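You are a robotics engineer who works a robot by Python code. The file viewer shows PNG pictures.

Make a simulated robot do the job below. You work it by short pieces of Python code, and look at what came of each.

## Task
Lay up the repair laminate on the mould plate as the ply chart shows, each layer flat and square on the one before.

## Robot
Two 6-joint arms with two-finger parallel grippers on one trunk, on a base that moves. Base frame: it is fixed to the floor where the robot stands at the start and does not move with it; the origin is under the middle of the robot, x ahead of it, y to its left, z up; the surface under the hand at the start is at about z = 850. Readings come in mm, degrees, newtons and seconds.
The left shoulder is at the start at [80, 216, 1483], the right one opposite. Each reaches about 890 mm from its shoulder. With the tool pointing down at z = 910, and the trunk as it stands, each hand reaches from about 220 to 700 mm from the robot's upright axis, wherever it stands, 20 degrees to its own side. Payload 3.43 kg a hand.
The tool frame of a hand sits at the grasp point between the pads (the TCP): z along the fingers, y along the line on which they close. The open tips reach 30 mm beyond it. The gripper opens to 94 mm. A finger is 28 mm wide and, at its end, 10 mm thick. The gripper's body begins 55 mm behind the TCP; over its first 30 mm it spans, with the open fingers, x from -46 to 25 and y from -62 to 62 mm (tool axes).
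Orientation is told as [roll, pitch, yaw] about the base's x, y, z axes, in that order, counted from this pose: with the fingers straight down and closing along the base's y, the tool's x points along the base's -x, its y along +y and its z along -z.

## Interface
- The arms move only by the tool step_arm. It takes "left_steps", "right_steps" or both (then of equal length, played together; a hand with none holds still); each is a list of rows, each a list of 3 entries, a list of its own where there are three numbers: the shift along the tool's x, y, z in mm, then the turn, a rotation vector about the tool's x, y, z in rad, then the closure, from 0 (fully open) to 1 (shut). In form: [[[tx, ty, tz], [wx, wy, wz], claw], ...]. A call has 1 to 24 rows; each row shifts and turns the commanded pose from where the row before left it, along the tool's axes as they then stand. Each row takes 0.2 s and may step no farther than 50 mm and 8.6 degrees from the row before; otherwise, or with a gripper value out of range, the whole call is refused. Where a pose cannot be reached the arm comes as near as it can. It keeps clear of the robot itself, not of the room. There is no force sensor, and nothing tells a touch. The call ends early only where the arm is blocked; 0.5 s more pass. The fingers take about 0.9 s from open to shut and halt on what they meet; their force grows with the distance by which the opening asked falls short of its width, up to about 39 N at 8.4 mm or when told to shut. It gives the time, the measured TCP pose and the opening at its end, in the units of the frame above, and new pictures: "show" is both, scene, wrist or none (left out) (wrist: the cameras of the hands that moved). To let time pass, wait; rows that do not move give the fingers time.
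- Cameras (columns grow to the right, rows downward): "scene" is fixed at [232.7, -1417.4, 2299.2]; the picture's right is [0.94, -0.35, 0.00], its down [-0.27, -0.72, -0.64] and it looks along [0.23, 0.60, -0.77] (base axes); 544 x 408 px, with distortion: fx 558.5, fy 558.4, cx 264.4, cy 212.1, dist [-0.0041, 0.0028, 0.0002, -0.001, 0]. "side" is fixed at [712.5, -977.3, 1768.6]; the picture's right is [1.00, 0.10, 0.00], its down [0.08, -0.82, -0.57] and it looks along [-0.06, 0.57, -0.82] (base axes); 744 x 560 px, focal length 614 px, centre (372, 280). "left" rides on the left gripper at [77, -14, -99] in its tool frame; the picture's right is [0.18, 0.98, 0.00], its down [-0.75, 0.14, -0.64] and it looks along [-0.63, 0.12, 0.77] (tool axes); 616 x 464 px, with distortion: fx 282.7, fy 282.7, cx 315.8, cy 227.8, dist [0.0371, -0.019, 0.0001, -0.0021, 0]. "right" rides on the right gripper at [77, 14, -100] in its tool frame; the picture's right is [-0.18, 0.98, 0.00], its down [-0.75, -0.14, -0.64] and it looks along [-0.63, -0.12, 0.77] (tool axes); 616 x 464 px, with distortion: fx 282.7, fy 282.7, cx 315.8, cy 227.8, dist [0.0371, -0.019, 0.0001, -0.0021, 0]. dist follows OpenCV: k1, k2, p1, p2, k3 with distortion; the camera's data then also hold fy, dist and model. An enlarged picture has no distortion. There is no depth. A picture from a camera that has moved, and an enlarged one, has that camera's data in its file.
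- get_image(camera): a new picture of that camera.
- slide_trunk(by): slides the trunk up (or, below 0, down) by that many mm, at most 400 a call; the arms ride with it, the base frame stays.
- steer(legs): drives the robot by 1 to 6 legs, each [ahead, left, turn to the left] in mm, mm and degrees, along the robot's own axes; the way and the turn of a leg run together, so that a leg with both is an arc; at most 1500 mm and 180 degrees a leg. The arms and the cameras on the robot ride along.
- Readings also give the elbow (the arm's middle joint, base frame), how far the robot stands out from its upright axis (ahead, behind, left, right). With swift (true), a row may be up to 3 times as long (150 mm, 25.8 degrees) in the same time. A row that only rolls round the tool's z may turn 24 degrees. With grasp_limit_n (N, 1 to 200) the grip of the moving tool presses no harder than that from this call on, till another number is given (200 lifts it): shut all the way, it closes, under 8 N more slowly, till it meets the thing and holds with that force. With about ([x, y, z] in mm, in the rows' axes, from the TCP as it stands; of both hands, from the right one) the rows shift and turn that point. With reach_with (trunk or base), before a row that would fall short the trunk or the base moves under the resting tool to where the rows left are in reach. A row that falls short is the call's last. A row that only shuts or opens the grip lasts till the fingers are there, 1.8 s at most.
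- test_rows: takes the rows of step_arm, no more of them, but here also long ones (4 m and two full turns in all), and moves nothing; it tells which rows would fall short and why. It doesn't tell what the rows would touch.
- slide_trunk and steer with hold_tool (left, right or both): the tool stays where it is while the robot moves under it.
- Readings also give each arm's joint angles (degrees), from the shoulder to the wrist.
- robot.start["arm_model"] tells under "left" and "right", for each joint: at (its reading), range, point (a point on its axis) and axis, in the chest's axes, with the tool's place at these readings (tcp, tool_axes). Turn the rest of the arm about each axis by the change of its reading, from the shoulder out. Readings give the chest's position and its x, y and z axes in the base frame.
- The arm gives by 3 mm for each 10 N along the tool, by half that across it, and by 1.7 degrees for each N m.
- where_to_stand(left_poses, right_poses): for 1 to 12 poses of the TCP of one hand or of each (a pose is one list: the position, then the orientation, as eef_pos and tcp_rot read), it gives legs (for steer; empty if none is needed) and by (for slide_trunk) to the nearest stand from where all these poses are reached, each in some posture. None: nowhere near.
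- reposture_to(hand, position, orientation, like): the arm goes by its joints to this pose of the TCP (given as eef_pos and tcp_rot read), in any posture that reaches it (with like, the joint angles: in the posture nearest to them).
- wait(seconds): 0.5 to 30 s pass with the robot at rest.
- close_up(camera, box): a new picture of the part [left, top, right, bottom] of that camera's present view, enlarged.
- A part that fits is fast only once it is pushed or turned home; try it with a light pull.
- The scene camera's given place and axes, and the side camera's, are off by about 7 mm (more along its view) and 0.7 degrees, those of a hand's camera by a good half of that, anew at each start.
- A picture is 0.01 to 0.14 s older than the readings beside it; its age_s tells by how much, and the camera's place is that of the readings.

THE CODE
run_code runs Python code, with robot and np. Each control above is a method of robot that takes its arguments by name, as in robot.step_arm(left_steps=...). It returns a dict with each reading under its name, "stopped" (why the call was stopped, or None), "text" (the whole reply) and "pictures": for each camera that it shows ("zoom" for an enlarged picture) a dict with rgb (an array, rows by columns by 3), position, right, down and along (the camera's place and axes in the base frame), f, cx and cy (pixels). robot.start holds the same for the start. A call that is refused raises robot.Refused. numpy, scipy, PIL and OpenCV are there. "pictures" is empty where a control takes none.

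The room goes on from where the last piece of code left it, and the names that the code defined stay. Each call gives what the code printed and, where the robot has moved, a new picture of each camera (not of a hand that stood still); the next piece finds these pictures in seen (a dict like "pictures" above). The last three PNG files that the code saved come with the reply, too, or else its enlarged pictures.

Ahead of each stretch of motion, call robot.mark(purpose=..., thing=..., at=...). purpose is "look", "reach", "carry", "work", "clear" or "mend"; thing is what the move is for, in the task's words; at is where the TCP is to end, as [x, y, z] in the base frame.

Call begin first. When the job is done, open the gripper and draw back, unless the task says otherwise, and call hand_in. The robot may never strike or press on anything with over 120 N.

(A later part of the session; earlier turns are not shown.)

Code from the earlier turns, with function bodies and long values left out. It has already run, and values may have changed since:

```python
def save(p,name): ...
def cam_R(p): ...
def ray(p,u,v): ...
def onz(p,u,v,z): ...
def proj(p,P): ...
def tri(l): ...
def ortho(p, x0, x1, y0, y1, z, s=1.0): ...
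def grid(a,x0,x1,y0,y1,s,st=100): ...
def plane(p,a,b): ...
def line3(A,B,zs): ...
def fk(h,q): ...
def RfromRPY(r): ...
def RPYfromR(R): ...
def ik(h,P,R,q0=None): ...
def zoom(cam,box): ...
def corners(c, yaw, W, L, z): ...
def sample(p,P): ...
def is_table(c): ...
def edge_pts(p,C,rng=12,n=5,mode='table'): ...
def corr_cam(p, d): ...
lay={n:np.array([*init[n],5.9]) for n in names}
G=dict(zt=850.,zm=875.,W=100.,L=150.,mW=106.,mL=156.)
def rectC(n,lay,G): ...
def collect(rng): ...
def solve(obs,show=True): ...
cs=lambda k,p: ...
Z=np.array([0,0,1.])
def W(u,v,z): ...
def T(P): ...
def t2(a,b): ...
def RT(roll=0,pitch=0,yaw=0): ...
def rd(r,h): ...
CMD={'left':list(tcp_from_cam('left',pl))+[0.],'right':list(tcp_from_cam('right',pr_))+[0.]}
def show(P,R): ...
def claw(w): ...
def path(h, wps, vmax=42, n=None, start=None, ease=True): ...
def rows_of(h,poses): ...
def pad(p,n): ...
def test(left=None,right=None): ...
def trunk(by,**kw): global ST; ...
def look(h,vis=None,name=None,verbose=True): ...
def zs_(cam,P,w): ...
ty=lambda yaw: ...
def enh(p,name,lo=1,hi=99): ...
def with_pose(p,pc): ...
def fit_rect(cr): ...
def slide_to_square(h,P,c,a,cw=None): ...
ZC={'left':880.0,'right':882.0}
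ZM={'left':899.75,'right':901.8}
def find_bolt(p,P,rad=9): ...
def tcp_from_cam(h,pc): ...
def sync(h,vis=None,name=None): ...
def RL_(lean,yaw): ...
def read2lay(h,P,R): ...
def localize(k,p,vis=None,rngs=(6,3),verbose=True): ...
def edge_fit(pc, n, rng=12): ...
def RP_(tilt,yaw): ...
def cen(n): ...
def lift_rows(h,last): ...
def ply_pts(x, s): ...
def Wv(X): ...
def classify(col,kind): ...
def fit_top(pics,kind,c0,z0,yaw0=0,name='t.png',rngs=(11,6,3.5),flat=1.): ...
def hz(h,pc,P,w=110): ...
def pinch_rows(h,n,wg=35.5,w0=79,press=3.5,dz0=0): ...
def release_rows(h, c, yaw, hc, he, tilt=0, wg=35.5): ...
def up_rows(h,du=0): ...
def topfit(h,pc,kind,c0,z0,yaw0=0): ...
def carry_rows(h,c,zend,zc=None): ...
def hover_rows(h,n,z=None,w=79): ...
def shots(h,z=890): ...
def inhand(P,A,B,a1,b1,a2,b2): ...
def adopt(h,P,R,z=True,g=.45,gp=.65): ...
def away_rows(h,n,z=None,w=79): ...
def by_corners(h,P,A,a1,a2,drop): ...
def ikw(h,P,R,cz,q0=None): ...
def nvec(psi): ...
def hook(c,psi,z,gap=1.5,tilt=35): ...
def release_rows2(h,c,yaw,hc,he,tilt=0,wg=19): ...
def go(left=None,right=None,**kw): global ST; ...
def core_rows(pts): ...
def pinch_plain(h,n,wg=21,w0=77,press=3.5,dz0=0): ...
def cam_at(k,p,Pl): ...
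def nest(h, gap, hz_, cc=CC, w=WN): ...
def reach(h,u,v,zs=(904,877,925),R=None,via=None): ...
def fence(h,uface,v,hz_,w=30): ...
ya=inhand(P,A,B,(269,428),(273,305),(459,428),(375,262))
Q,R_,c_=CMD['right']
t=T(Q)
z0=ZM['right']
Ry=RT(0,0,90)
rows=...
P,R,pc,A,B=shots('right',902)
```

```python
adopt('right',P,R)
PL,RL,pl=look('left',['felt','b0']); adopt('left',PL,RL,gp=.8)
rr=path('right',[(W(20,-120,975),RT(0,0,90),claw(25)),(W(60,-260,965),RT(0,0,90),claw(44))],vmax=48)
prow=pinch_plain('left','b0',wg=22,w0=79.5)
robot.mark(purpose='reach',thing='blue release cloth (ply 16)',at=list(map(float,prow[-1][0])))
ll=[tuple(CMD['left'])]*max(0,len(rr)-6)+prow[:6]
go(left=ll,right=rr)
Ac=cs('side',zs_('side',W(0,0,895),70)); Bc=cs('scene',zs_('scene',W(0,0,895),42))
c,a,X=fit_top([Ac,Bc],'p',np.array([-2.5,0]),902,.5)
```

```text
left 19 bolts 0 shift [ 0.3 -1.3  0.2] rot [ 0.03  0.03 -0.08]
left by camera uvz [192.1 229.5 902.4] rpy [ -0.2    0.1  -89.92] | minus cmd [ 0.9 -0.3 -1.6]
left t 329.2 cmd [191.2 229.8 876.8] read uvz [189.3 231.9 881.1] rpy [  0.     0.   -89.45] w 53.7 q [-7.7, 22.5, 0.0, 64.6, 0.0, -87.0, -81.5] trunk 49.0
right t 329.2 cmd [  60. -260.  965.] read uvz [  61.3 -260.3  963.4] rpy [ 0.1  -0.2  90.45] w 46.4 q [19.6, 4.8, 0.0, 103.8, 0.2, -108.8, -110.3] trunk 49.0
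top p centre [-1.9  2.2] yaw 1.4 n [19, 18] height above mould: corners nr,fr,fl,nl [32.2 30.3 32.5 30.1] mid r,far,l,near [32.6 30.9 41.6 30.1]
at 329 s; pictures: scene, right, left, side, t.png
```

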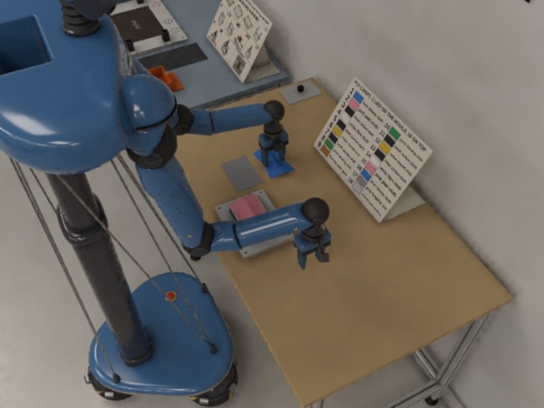

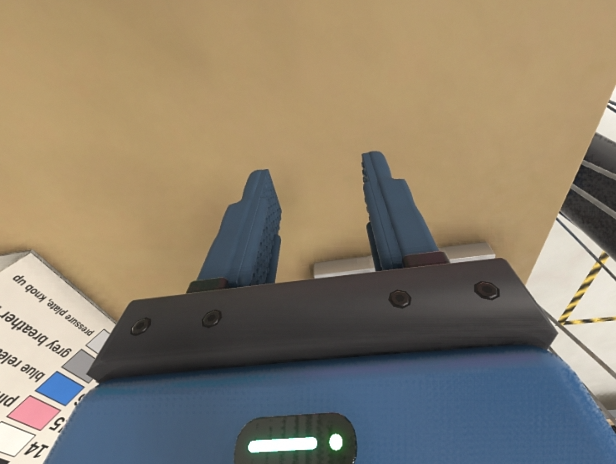

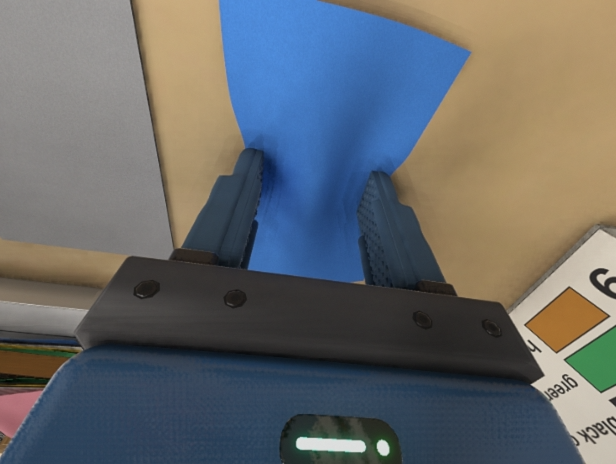

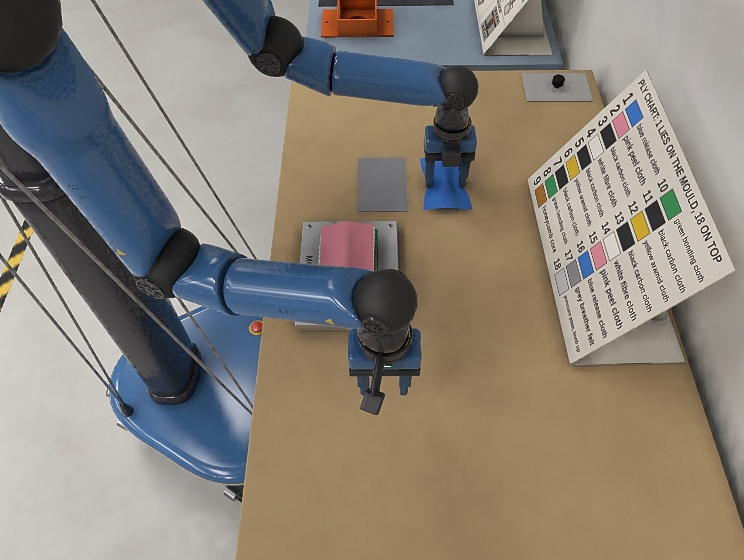

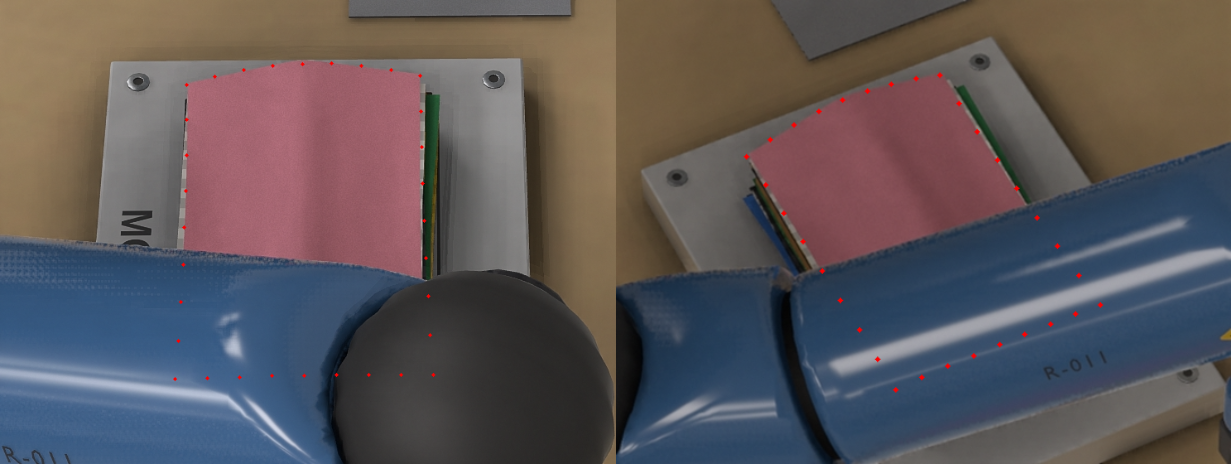

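```python
ll=prow[6:]+lift_rows('left',prow[-1]); Q,R_,c_=ll[-1]; ll+=[(Q+12*Z+W(-6,-7,0)-W(0,0,0),R_,c_)]
rr=path('right',[(W(-50,-400,950),RT(0,0,90),claw(44))],vmax=40)
go(left=ll,right=rr)
c=cen('b0'); A=cs('side',zs_('side',W(*c,880),60)); save(A,'c.png')
```

```text
left t 331.8 cmd [185.2 222.8 917.1] read uvz [181.7 224.6 918.8] rpy [  0.3    0.   -89.45] w 22.2 q [-8.6, 20.6, 0.0, 74.4, 0.0, -94.7, -80.5] trunk 49.0
right t 331.8 cmd [ -50. -400.  950.] read uvz [ -48.5 -399.1  948.6] rpy [ 0.   -0.2  90.35] w 43.0 q [47.0, 2.1, 0.0, 104.5, 0.1, -106.7, -137.7] trunk 49.0
at 332 s; pictures: scene, right, left, side, c.png
```

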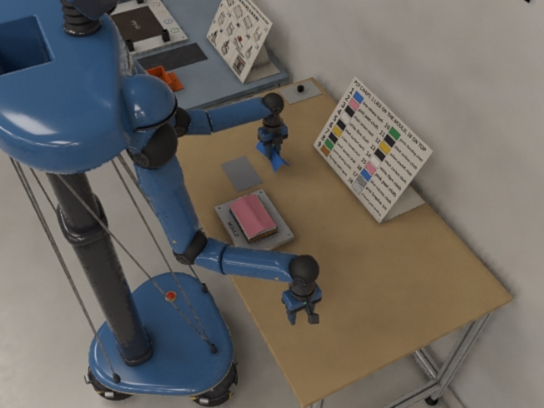

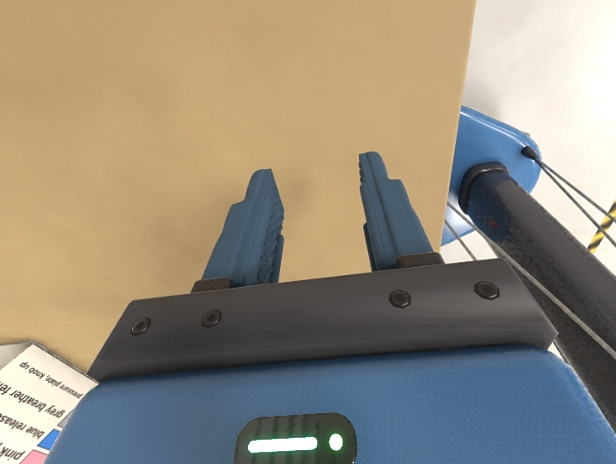

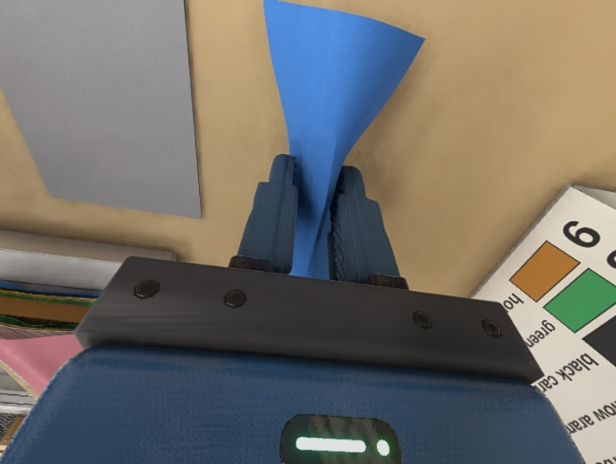

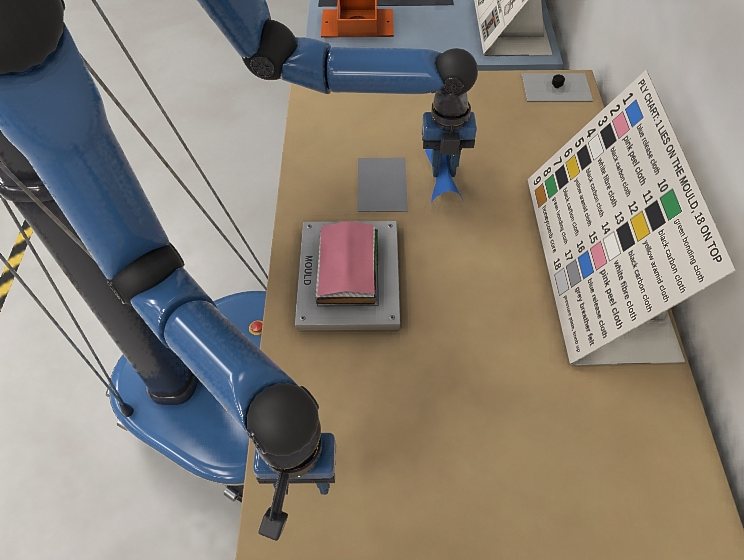

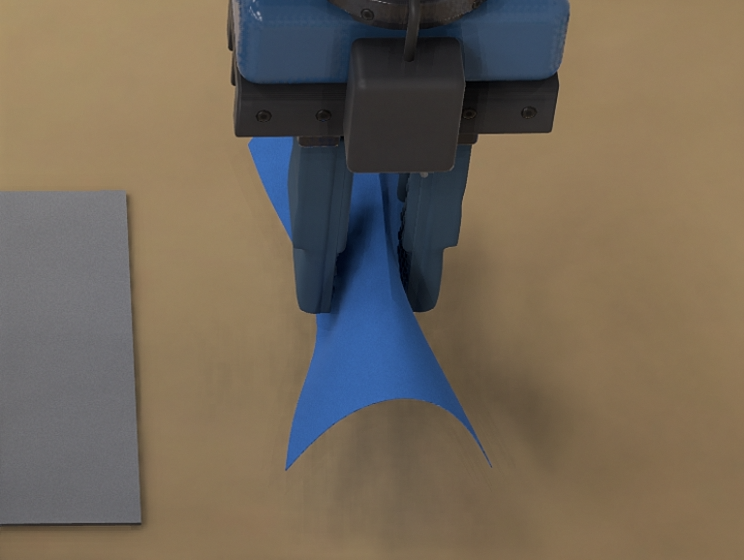

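```python
Ac=cs('side',zs_('side',W(0,0,895),70)); Bc=cs('scene',zs_('scene',W(0,0,895),42))
c,a,X=fit_top([Ac,Bc],'p',np.array([-2.5,0]),902,.5)
lay.pop('b0',None); NEAR=['mould','felt']
h='left'; t=T(CMD[h][0]); d=np.array([-2.5,0])-t[:2]; d/=np.linalg.norm(d)
rows=path(h,[(W(t[0]+45*d[0],t[1]+45*d[1],955),RT(0,0,-90)),(W(-2.5-70*d[0],-70*d[1],975),),(W(-2.5,0,967),)],vmax=40)
robot.mark(purpose='carry',thing='blue release cloth (ply 16)',at=list(map(float,W(-2,0,934))))
go(left=rows)
P,R,pc,A,B=shots('left',915)
```

```text
top p centre [-2.6  0.2] yaw 0.5 n [36, 37] height above mould: corners nr,fr,fl,nl [27.9 30.5 35.8 31.1] mid r,far,l,near [39.2 33.8 44.  29.4]
left t 334.3 cmd [ -2.5  -0.  967. ] read uvz [ -7.5   3.4 967.6] rpy [  0.4    0.1  -89.45] w 22.2 q [-45.8, 10.0, 0.0, 98.2, -0.3, -108.0, -43.4] trunk 49.0
left 12 bolts 1 shift [ 0.1 -0.5  1. ] rot [-0.07  0.   -0.01]
left by camera uvz [ -5.1   3.6 967.3] rpy [  0.26   0.07 -89.79] | minus cmd [-2.6  3.6  0.3]
at 334 s; pictures: scene, left, side, a.png, b.png, c.png
```

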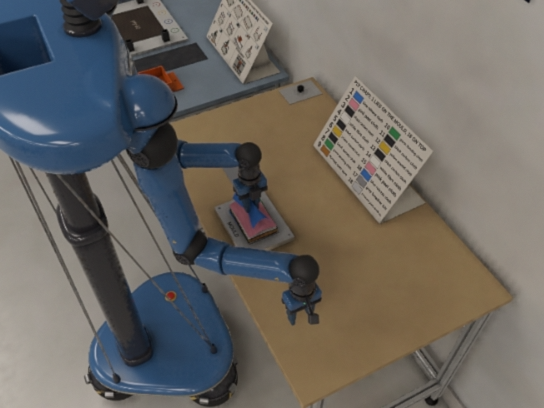

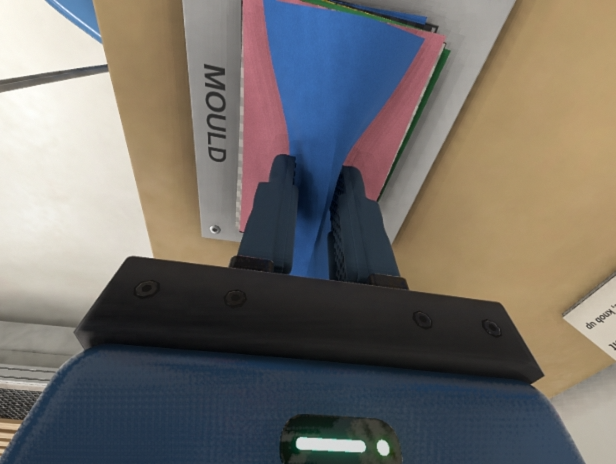

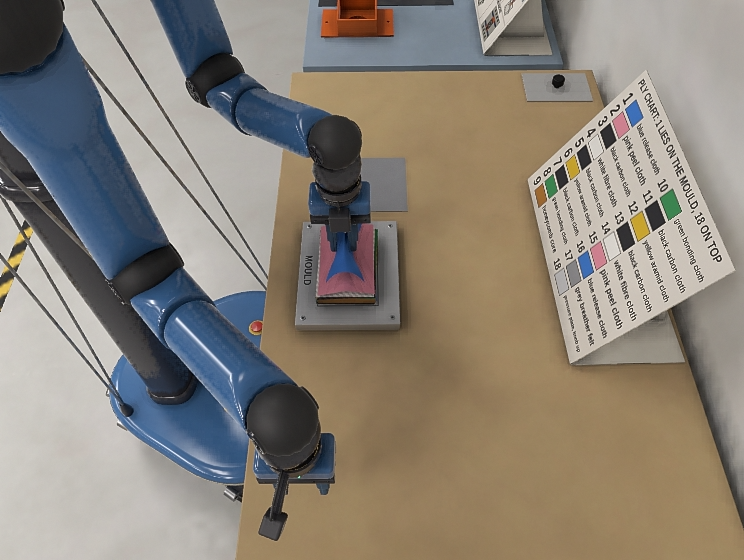

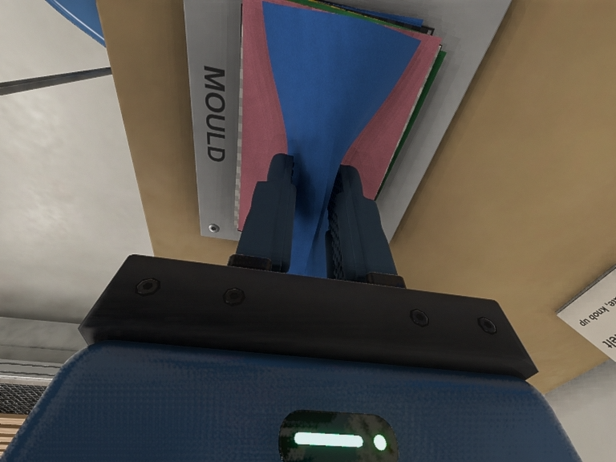

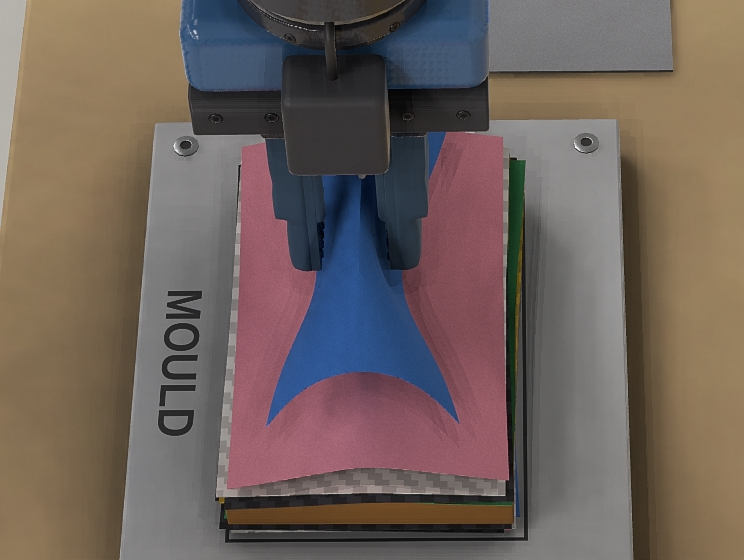

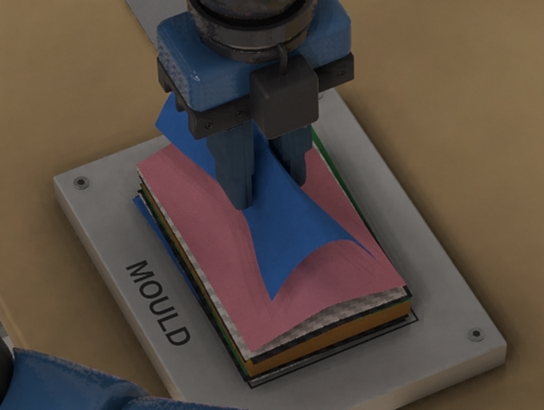

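```python
ya=inhand(P,A,B,(266,426),(271,302),(459,423),(376,257))
vv=by_corners('left',P,A,(266,426),(459,423),42)
print('near-left',(T(tri([(pc,263,1),(B,155,125)]))-T(P)).round(1),'far-left',(T(onz(pc,420,40,P[2]-41))-T(P)).round(1))
adopt('left',P,R)
rows=release_rows2('left',(-2.3,-.5),-.3-.5*ya,40,33,-2.4,wg=22)
robot.mark(purpose='carry',thing='blue release cloth (ply 16)',at=list(map(float,rows[-1][0])))
go(left=rows[:-1])
Q,R_,c_=CMD['left']; t=T(Q); Ry=RT(0,0,-90)
rows=[(Q+4*Z,R_,c_),(Q+14*Z,R_,c_),(W(t[0],t[1]+2,t[2]+30),Ry,claw(88)),(W(t[0]+1,t[1]+4,t[2]+40),Ry,claw(80))]
robot.mark(purpose='clear',thing='blue release cloth (ply 16)',at=list(map(float,rows[-1][0])))
go(left=rows)
P,R,pc,A,B=shots('left',908)
```

```text
[-29.9 -73.1 -41.1] [ 35.2 -72.7 -39.8] yaw in hand 2.1
corners [-35.1 -68.8 925.3] [ 30.  -68.1 925.3] -> centre v 4.3 yaw in hand 2.0
near-left [-33.4  71.3 -39.7] far-left [ 32.3  71.4 -41. ]
left t 336.8 cmd [ -3.6  -0.5 935.3] read uvz [ -3.2  -1.9 938. ] rpy [  2.2    0.1  -91.25] w 89.4 q [-46.7, 9.5, 0.0, 93.3, -1.7, -101.5, -44.5] trunk 49.0
left t 338.1 cmd [ -2.6   3.5 975.3] read uvz [ -1.5   2.9 977.8] rpy [ -0.     0.1  -89.65] w 79.6 q [-45.2, 10.9, 0.0, 98.8, 0.0, -109.8, -44.0] trunk 49.0
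left 13 bolts 1 shift [ 1.  -1.3 -0.2] rot [-0.01  0.04 -0.06]
left by camera uvz [ -0.8   2.9 976.9] rpy [ -0.16   0.07 -90.22] | minus cmd [ 1.8 -0.6  1.6]
at 338 s; pictures: scene, left, side, a.png, b.png, c.png
```

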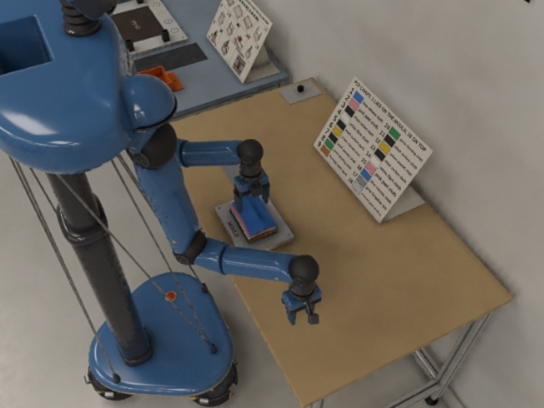

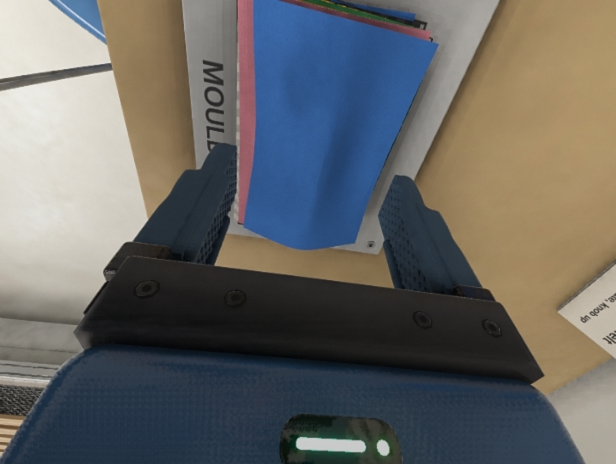

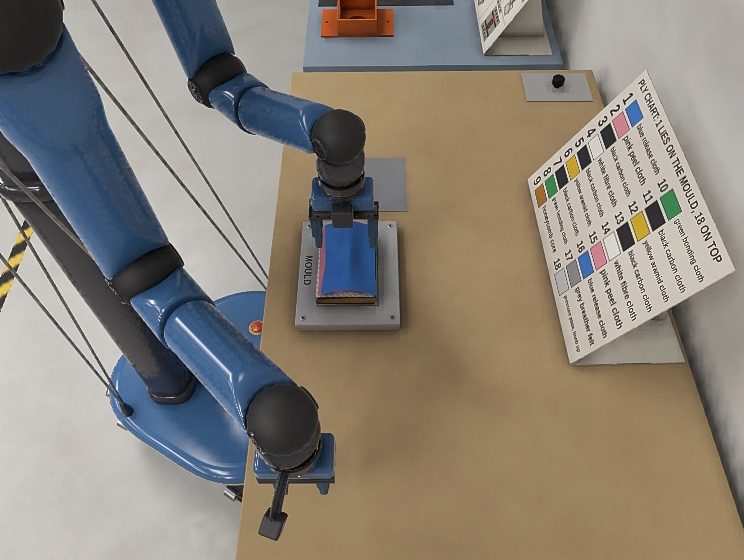

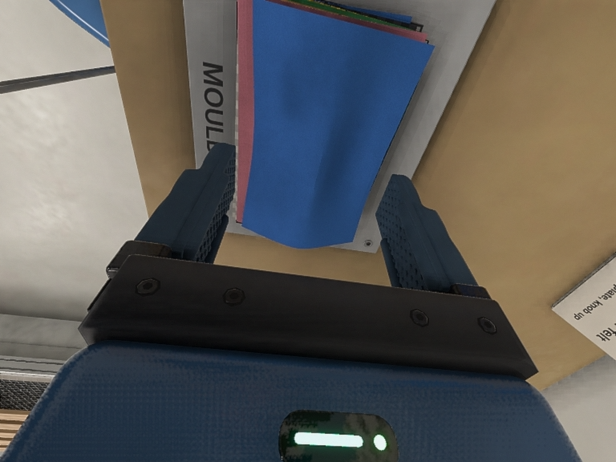

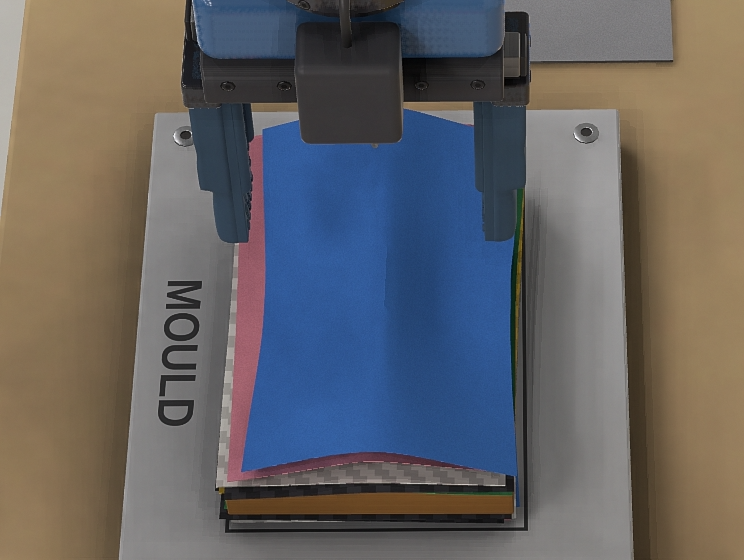

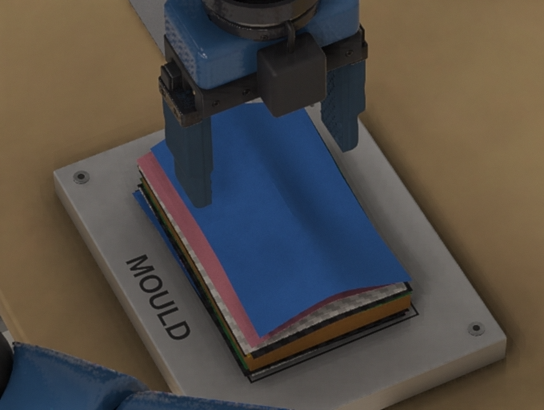

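```python
for n,obs in (('near-right',[(pc,244,226),(A,241,471),(B,259,337)]),('far-right',[(pc,354,243),(A,517,476),(B,411,279)]),('ridge right',[(pc,305,248),(A,385,452),(B,342,289)]),('near-left',[(A,263,129),(B,150,149)])):
    print(n,T(tri(obs)).round(1))
print('far-left',[T(onz(pc,434,45,z)).round(1) for z in (900,904,908)])
print('ridge',[T(onz(A,386,y,920)).round(1) for y in (160,250,310)],'edges mid',T(onz(A,265,290,900)).round(1),T(onz(A,511,290,902)).round(1))
```

```text
near-right [-44.6 -74.1 900.1]
far-right [ 49.6 -75.8 899.3]
ridge right [  6.2 -75.5 914.6]
near-left [-43.5  73.6 905.4]
far-left [array([ 51.8,  71.7, 900. ]), array([ 50.3,  71.9, 904. ]), array([ 48.8,  72.1, 908. ])]
ridge [array([  3. ,  46.6, 920. ]), array([  3.8,   5.7, 920. ]), array([  4.3, -20.6, 920. ])] edges mid [-40.3   3.4 900. ] [ 47.8   1.2 902. ]
at 338 s; pictures: none, as the robot has not moved
```

```python
adopt('left',P,R)
z0=ZM['left']; Ry=RT(0,0,-90)
rows=[(W(u,v,z0+z),Ry,claw(w)) for u,v,z,w in ((1.5,2,74,45),(3.5,0,70,12),(3.8,0,64,7),(3.8,0,57,7),(3,0,52,7),(1,0.2,48,7),(-1,0.4,44,7),(-2.2,.5,39,7),(-2.4,.5,33,7),(-2.4,.5,27,7),(-2.4,.5,25,7),(-2.4,.5,30,7),(-2.4,.5,41,7),(-1,3,56,7),(4,14,72,12))]
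robot.mark(purpose='work',thing='blue release cloth (ply 16): press flat',at=list(map(float,rows[10][0])))
go(left=rows)
P,R,pc,A,B=shots('left',905)
c,a,X=topfit('left',pc,'b',(-2,0),904)
```

```text
left t 341.9 cmd [  4.   14.  971.8] read uvz [  2.4  12.6 974.6] rpy [  0.     0.   -89.65] w 11.9 q [-43.7, 10.3, 0.0, 98.8, 0.1, -109.1, -45.6] trunk 49.0
left 12 bolts 1 shift [-0.8 -0.2  0.9] rot [-0.04  0.03  0.01]
left by camera uvz [  5.2  14.1 973.5] rpy [ -0.17  -0.02 -90.07] | minus cmd [1.2 0.1 1.7]
top b centre [-1.2  1. ] yaw -1.7 n [23, 29, 33] height above mould: corners nr,fr,fl,nl [28.2 28.5 36.5 33.6] mid r,far,l,near [37.  32.8 41.7 28.7]
at 342 s; pictures: scene, left, side, b.png, c.png, t.png
```

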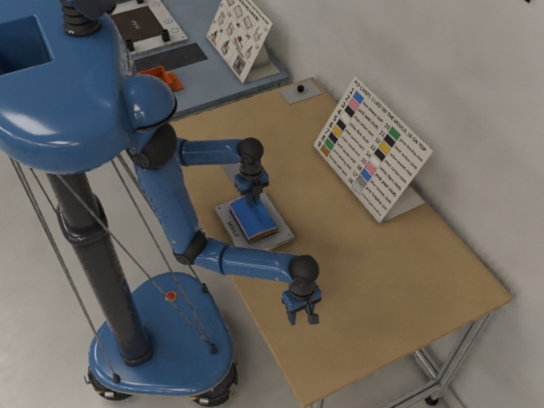

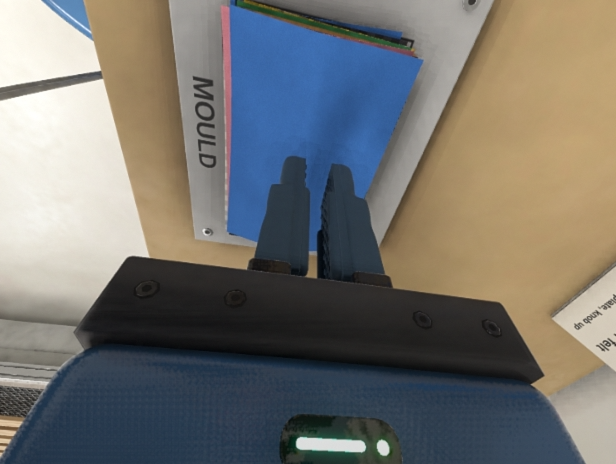

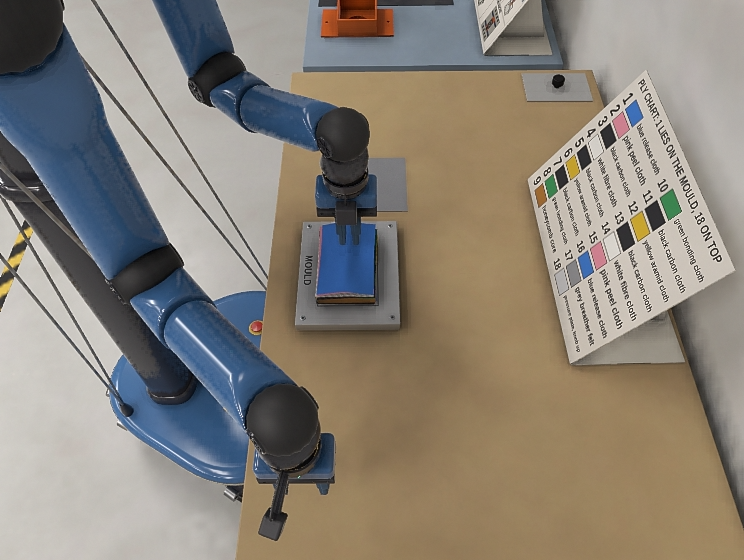

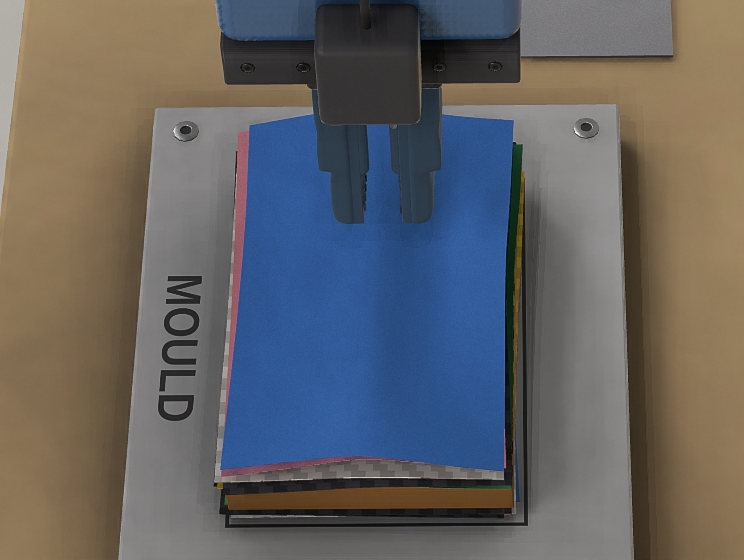

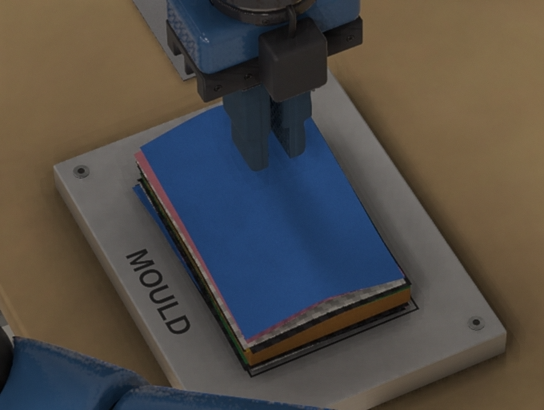

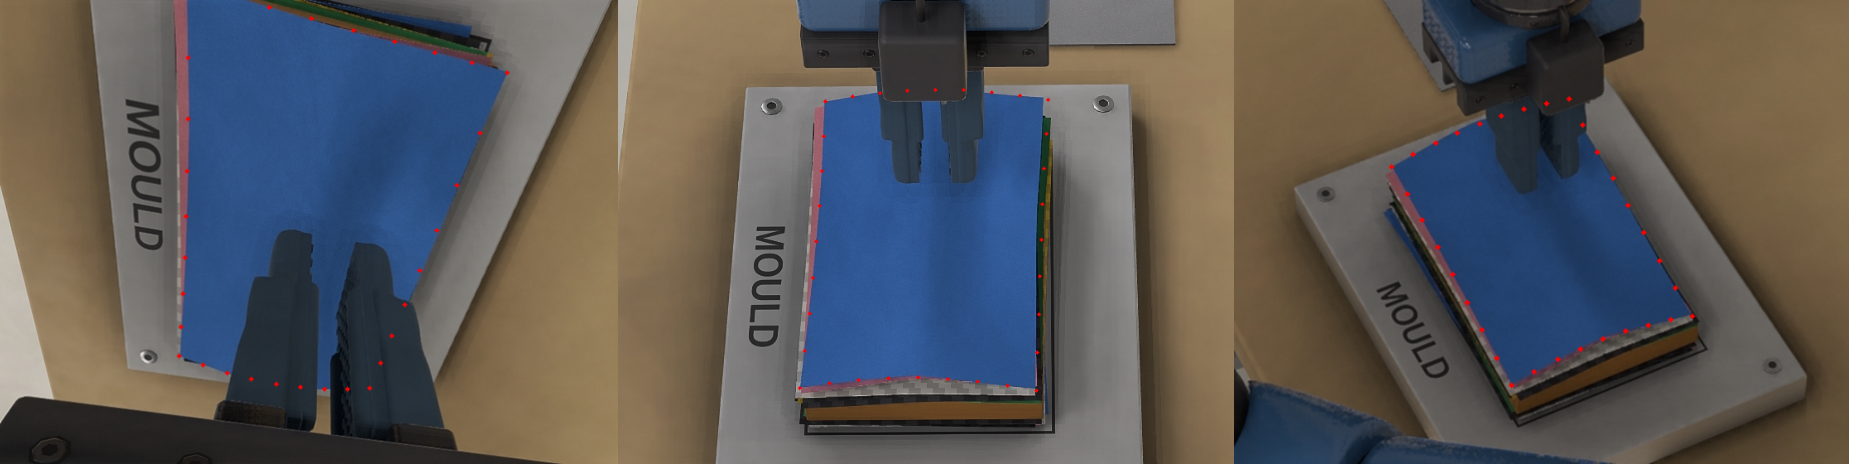

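```python
adopt('left',P,R)
c=np.array(cen('felt'))
ll=path('left',[(W(40,150,962),RT(0,0,-90),claw(60)),(W(c[0]-4,c[1]-14,930),None,claw(79.5)),(W(*c,ZC['left']+26),)],vmax=45)
robot.mark(purpose='reach',thing='grey breather felt (ply 17)',at=list(map(float,ll[-1][0])))
go(left=ll)
PL,RL,pl=look('left',['felt'],'a.png')
A=cs('side',zs_('side',W(*c,860),50)); save(A,'b.png')
print(rectC('felt',lay,G)[:,2])
```

```text
left t 343.9 cmd [ 62.9 229.7 906. ] read uvz [ 57.6 229.7 906. ] rpy [ -0.2   -0.2  -89.75] w 79.5 q [-11.1, 0.5, 0.0, 98.4, 0.2, -99.1, -78.3] trunk 49.0
left 11 bolts 0 shift [-0.7 -2.   0.6] rot [-0.05  0.01 -0.12]
left by camera uvz [ 61.4 227.1 905.2] rpy [ -0.29  -0.28 -90.3 ] | minus cmd [-1.6 -2.7 -0.8]
[849.76308698 849.76308698 849.76308698 849.76308698]
at 344 s; pictures: scene, left, side, a.png, b.png
```

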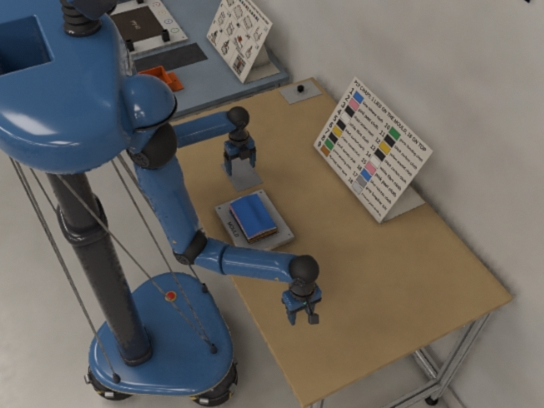

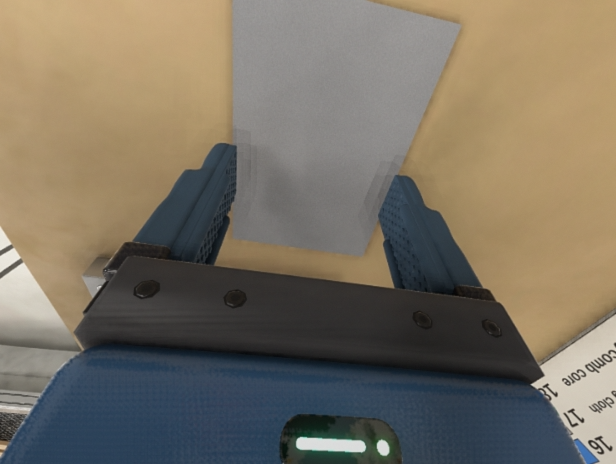

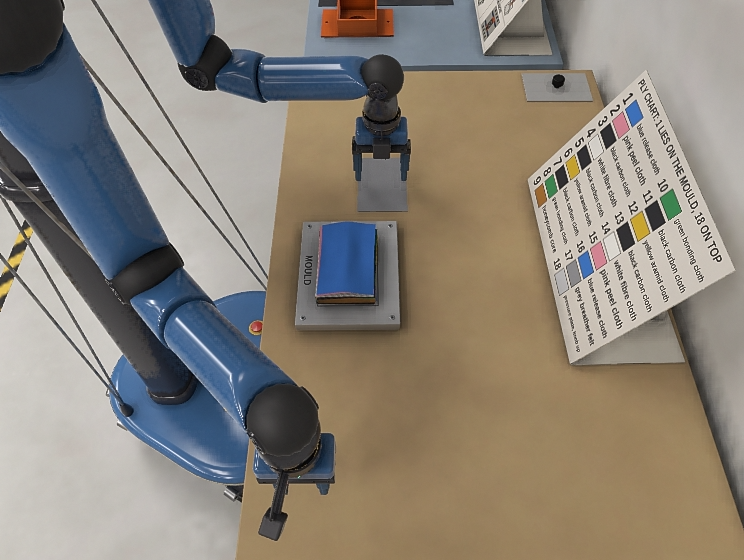

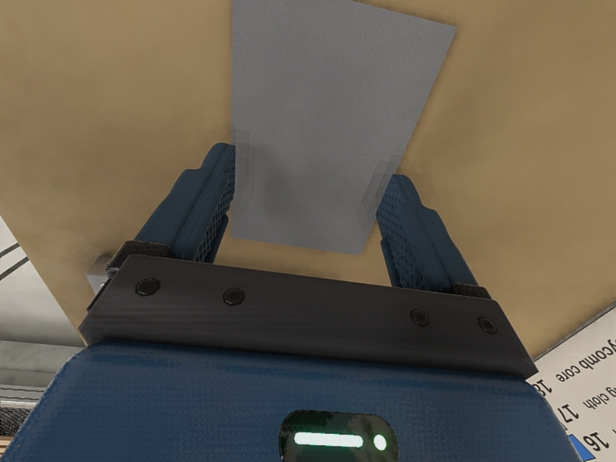

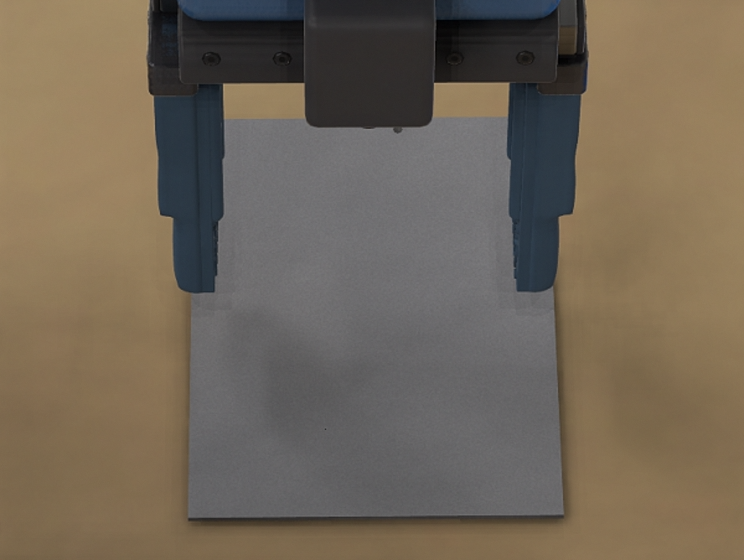

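```python
adopt('left',PL,RL,gp=.8)
prow=pinch_plain('left','felt',wg=24,w0=79.5,dz0=1.3)
robot.mark(purpose='reach',thing='grey breather felt (ply 17)',at=list(map(float,prow[-1][0])))
go(left=prow[:6])
A=cs('side',zs_('side',W(*c,865),50)); save(A,'b.png')
```

```text
left t 345.8 cmd [ 62.9 229.7 878.1] read uvz [ 60.9 231.4 882.5] rpy [  0.2    0.1  -89.35] w 54.2 q [-10.8, 0.7, 0.0, 93.9, -0.2, -94.6, -78.2] trunk 49.0
at 346 s; pictures: scene, left, side, b.png
```

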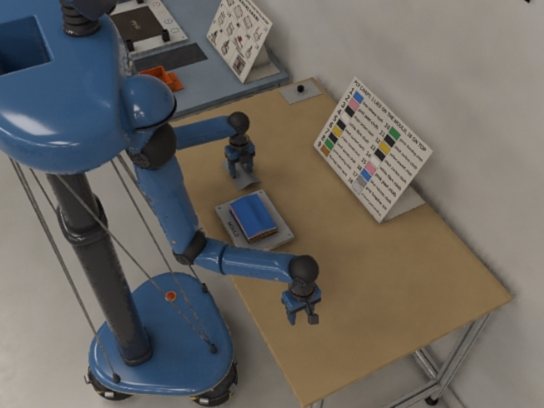

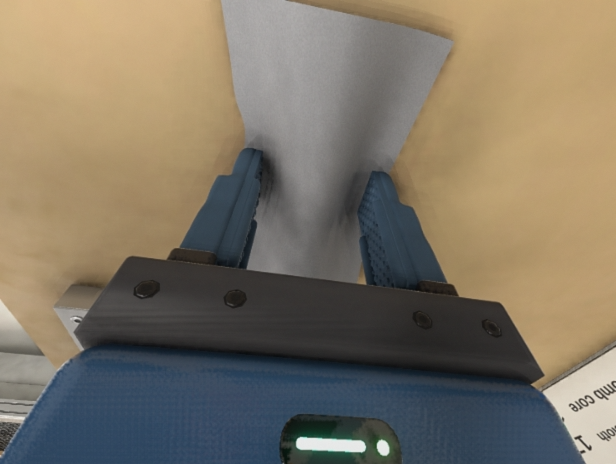

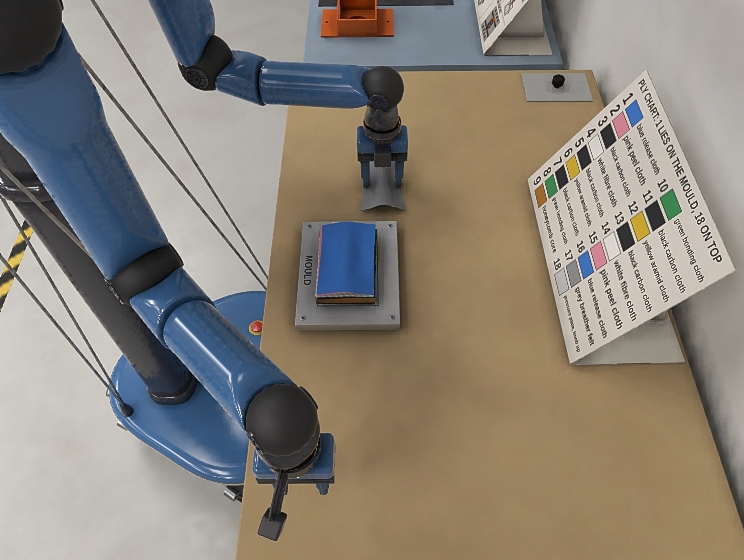

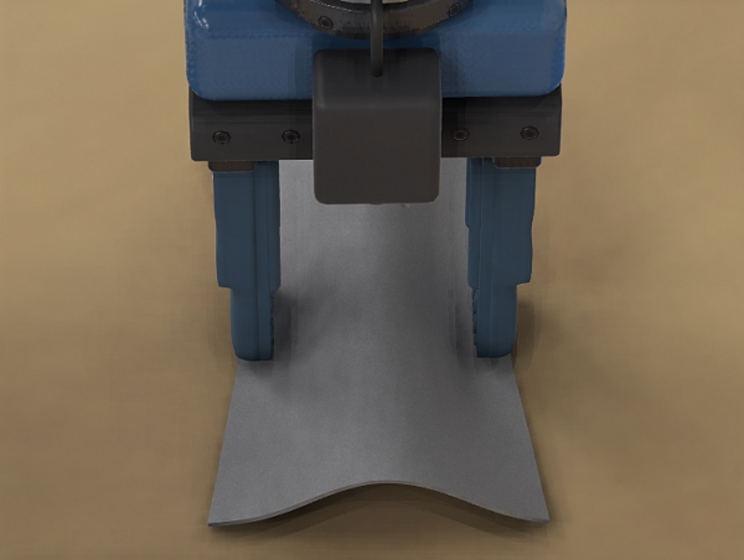

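```python
Q,R_,_=prow[-1]
rows=[(Q,R_,claw(w)) for w in (42,30,21,16)]; rows=[(p+dz*Z,r,c_) for (p,r,c_),dz in zip(rows,(-.15,-.1,-.05,0))]
rows+=lift_rows('left',rows[-1]); Q,R_,c_=rows[-1]; rows+=[(Q+14*Z,R_,c_),(Q+24*Z,R_,c_)]
go(left=rows)
A=cs('side',zs_('side',W(*c,885),55)); save(A,'b.png'); B=cs('scene',zs_('scene',W(*c,885),36)); save(B,'c.png')
```

```text
left t 349.5 cmd [ 62.9 229.7 930.4] read uvz [ 60.9 230.  929. ] rpy [  0.5    0.1  -89.25] w 15.4 q [-10.9, 0.8, 0.0, 102.5, -0.1, -102.9, -78.0] trunk 49.0
at 349 s; pictures: scene, left, side, b.png, c.png
```

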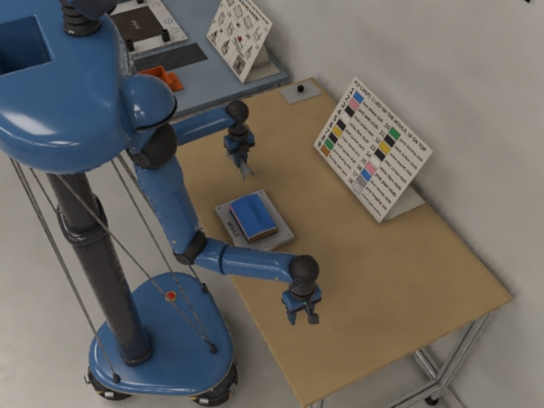

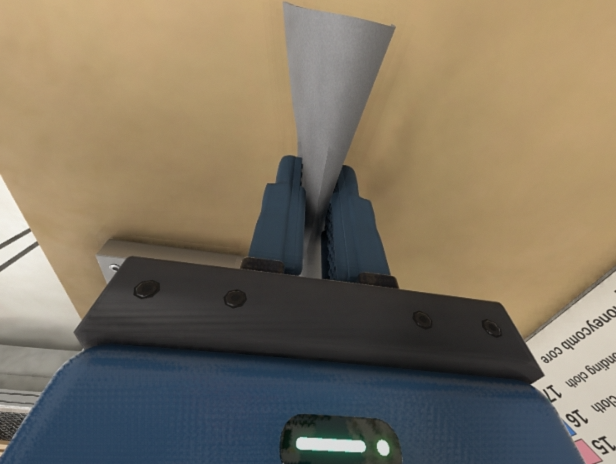

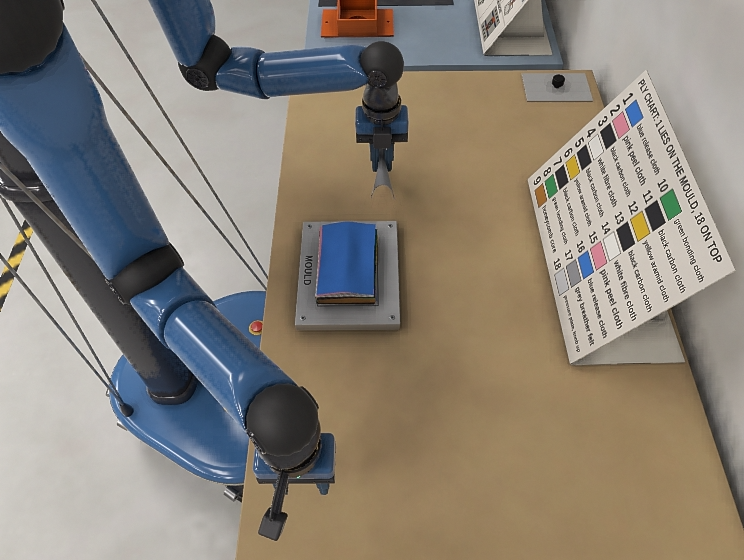

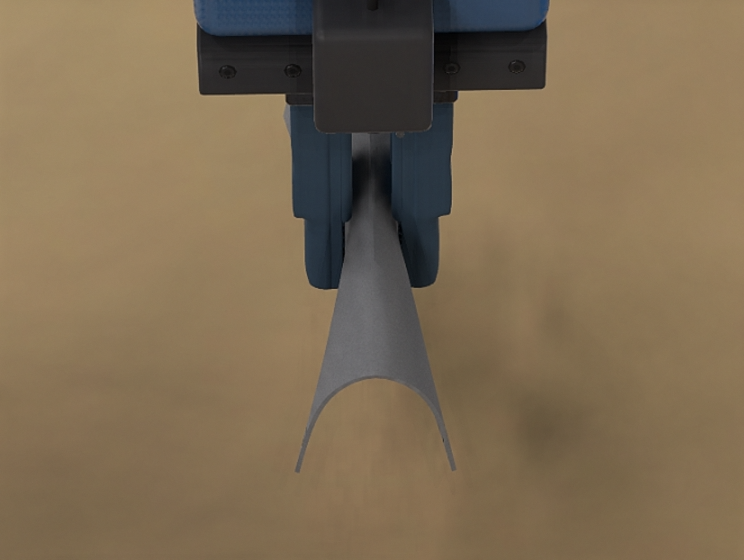

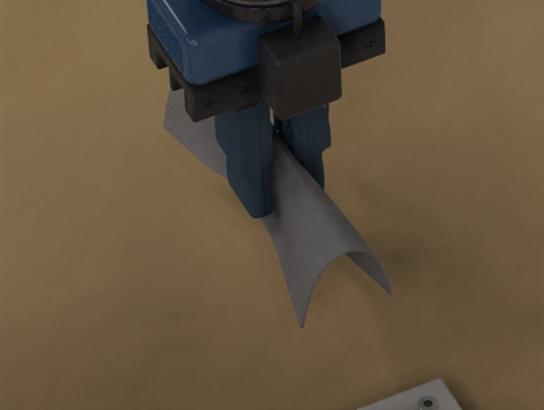

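```python
Pn=CMD['left'][0]
print('corners',(T(tri([(A,296,472),(B,303,328)]))-T(Pn)).round(1),(T(tri([(A,455,471),(B,392,295)]))-T(Pn)).round(1))
lay.pop('felt',None); NEAR=['mould']
h='left'; t=T(CMD[h][0]); d=np.array([-2,0])-t[:2]; d/=np.linalg.norm(d)
rows=path(h,[(W(t[0]+30*d[0],t[1]+30*d[1],964),RT(0,0,-90)),(W(-2-70*d[0],-70*d[1],981),),(W(-2,0,972),)],vmax=38)
robot.mark(purpose='carry',thing='grey breather felt (ply 17)',at=list(map(float,W(-2,0,935))))
go(left=rows)
P,R,pc,A,B=shots('left',918)
```

```text
corners [-22.8 -74.9 -44.6] [ 22.8 -73.5 -46.3]
left t 351.6 cmd [ -2.  -0. 972.] read uvz [ -3.    0.3 970. ] rpy [  0.3    0.2  -89.35] w 15.4 q [-45.7, 10.9, 0.0, 97.4, -0.4, -108.1, -43.3] trunk 49.0
left 14 bolts 1 shift [ 0.  -0.7  0.2] rot [-0.02  0.03  0.04]
left by camera uvz [ -0.6   0.9 969.1] rpy [  0.24   0.15 -89.65] | minus cmd [ 1.4  0.9 -2.9]
at 352 s; pictures: scene, left, side, a.png, b.png, c.png
```

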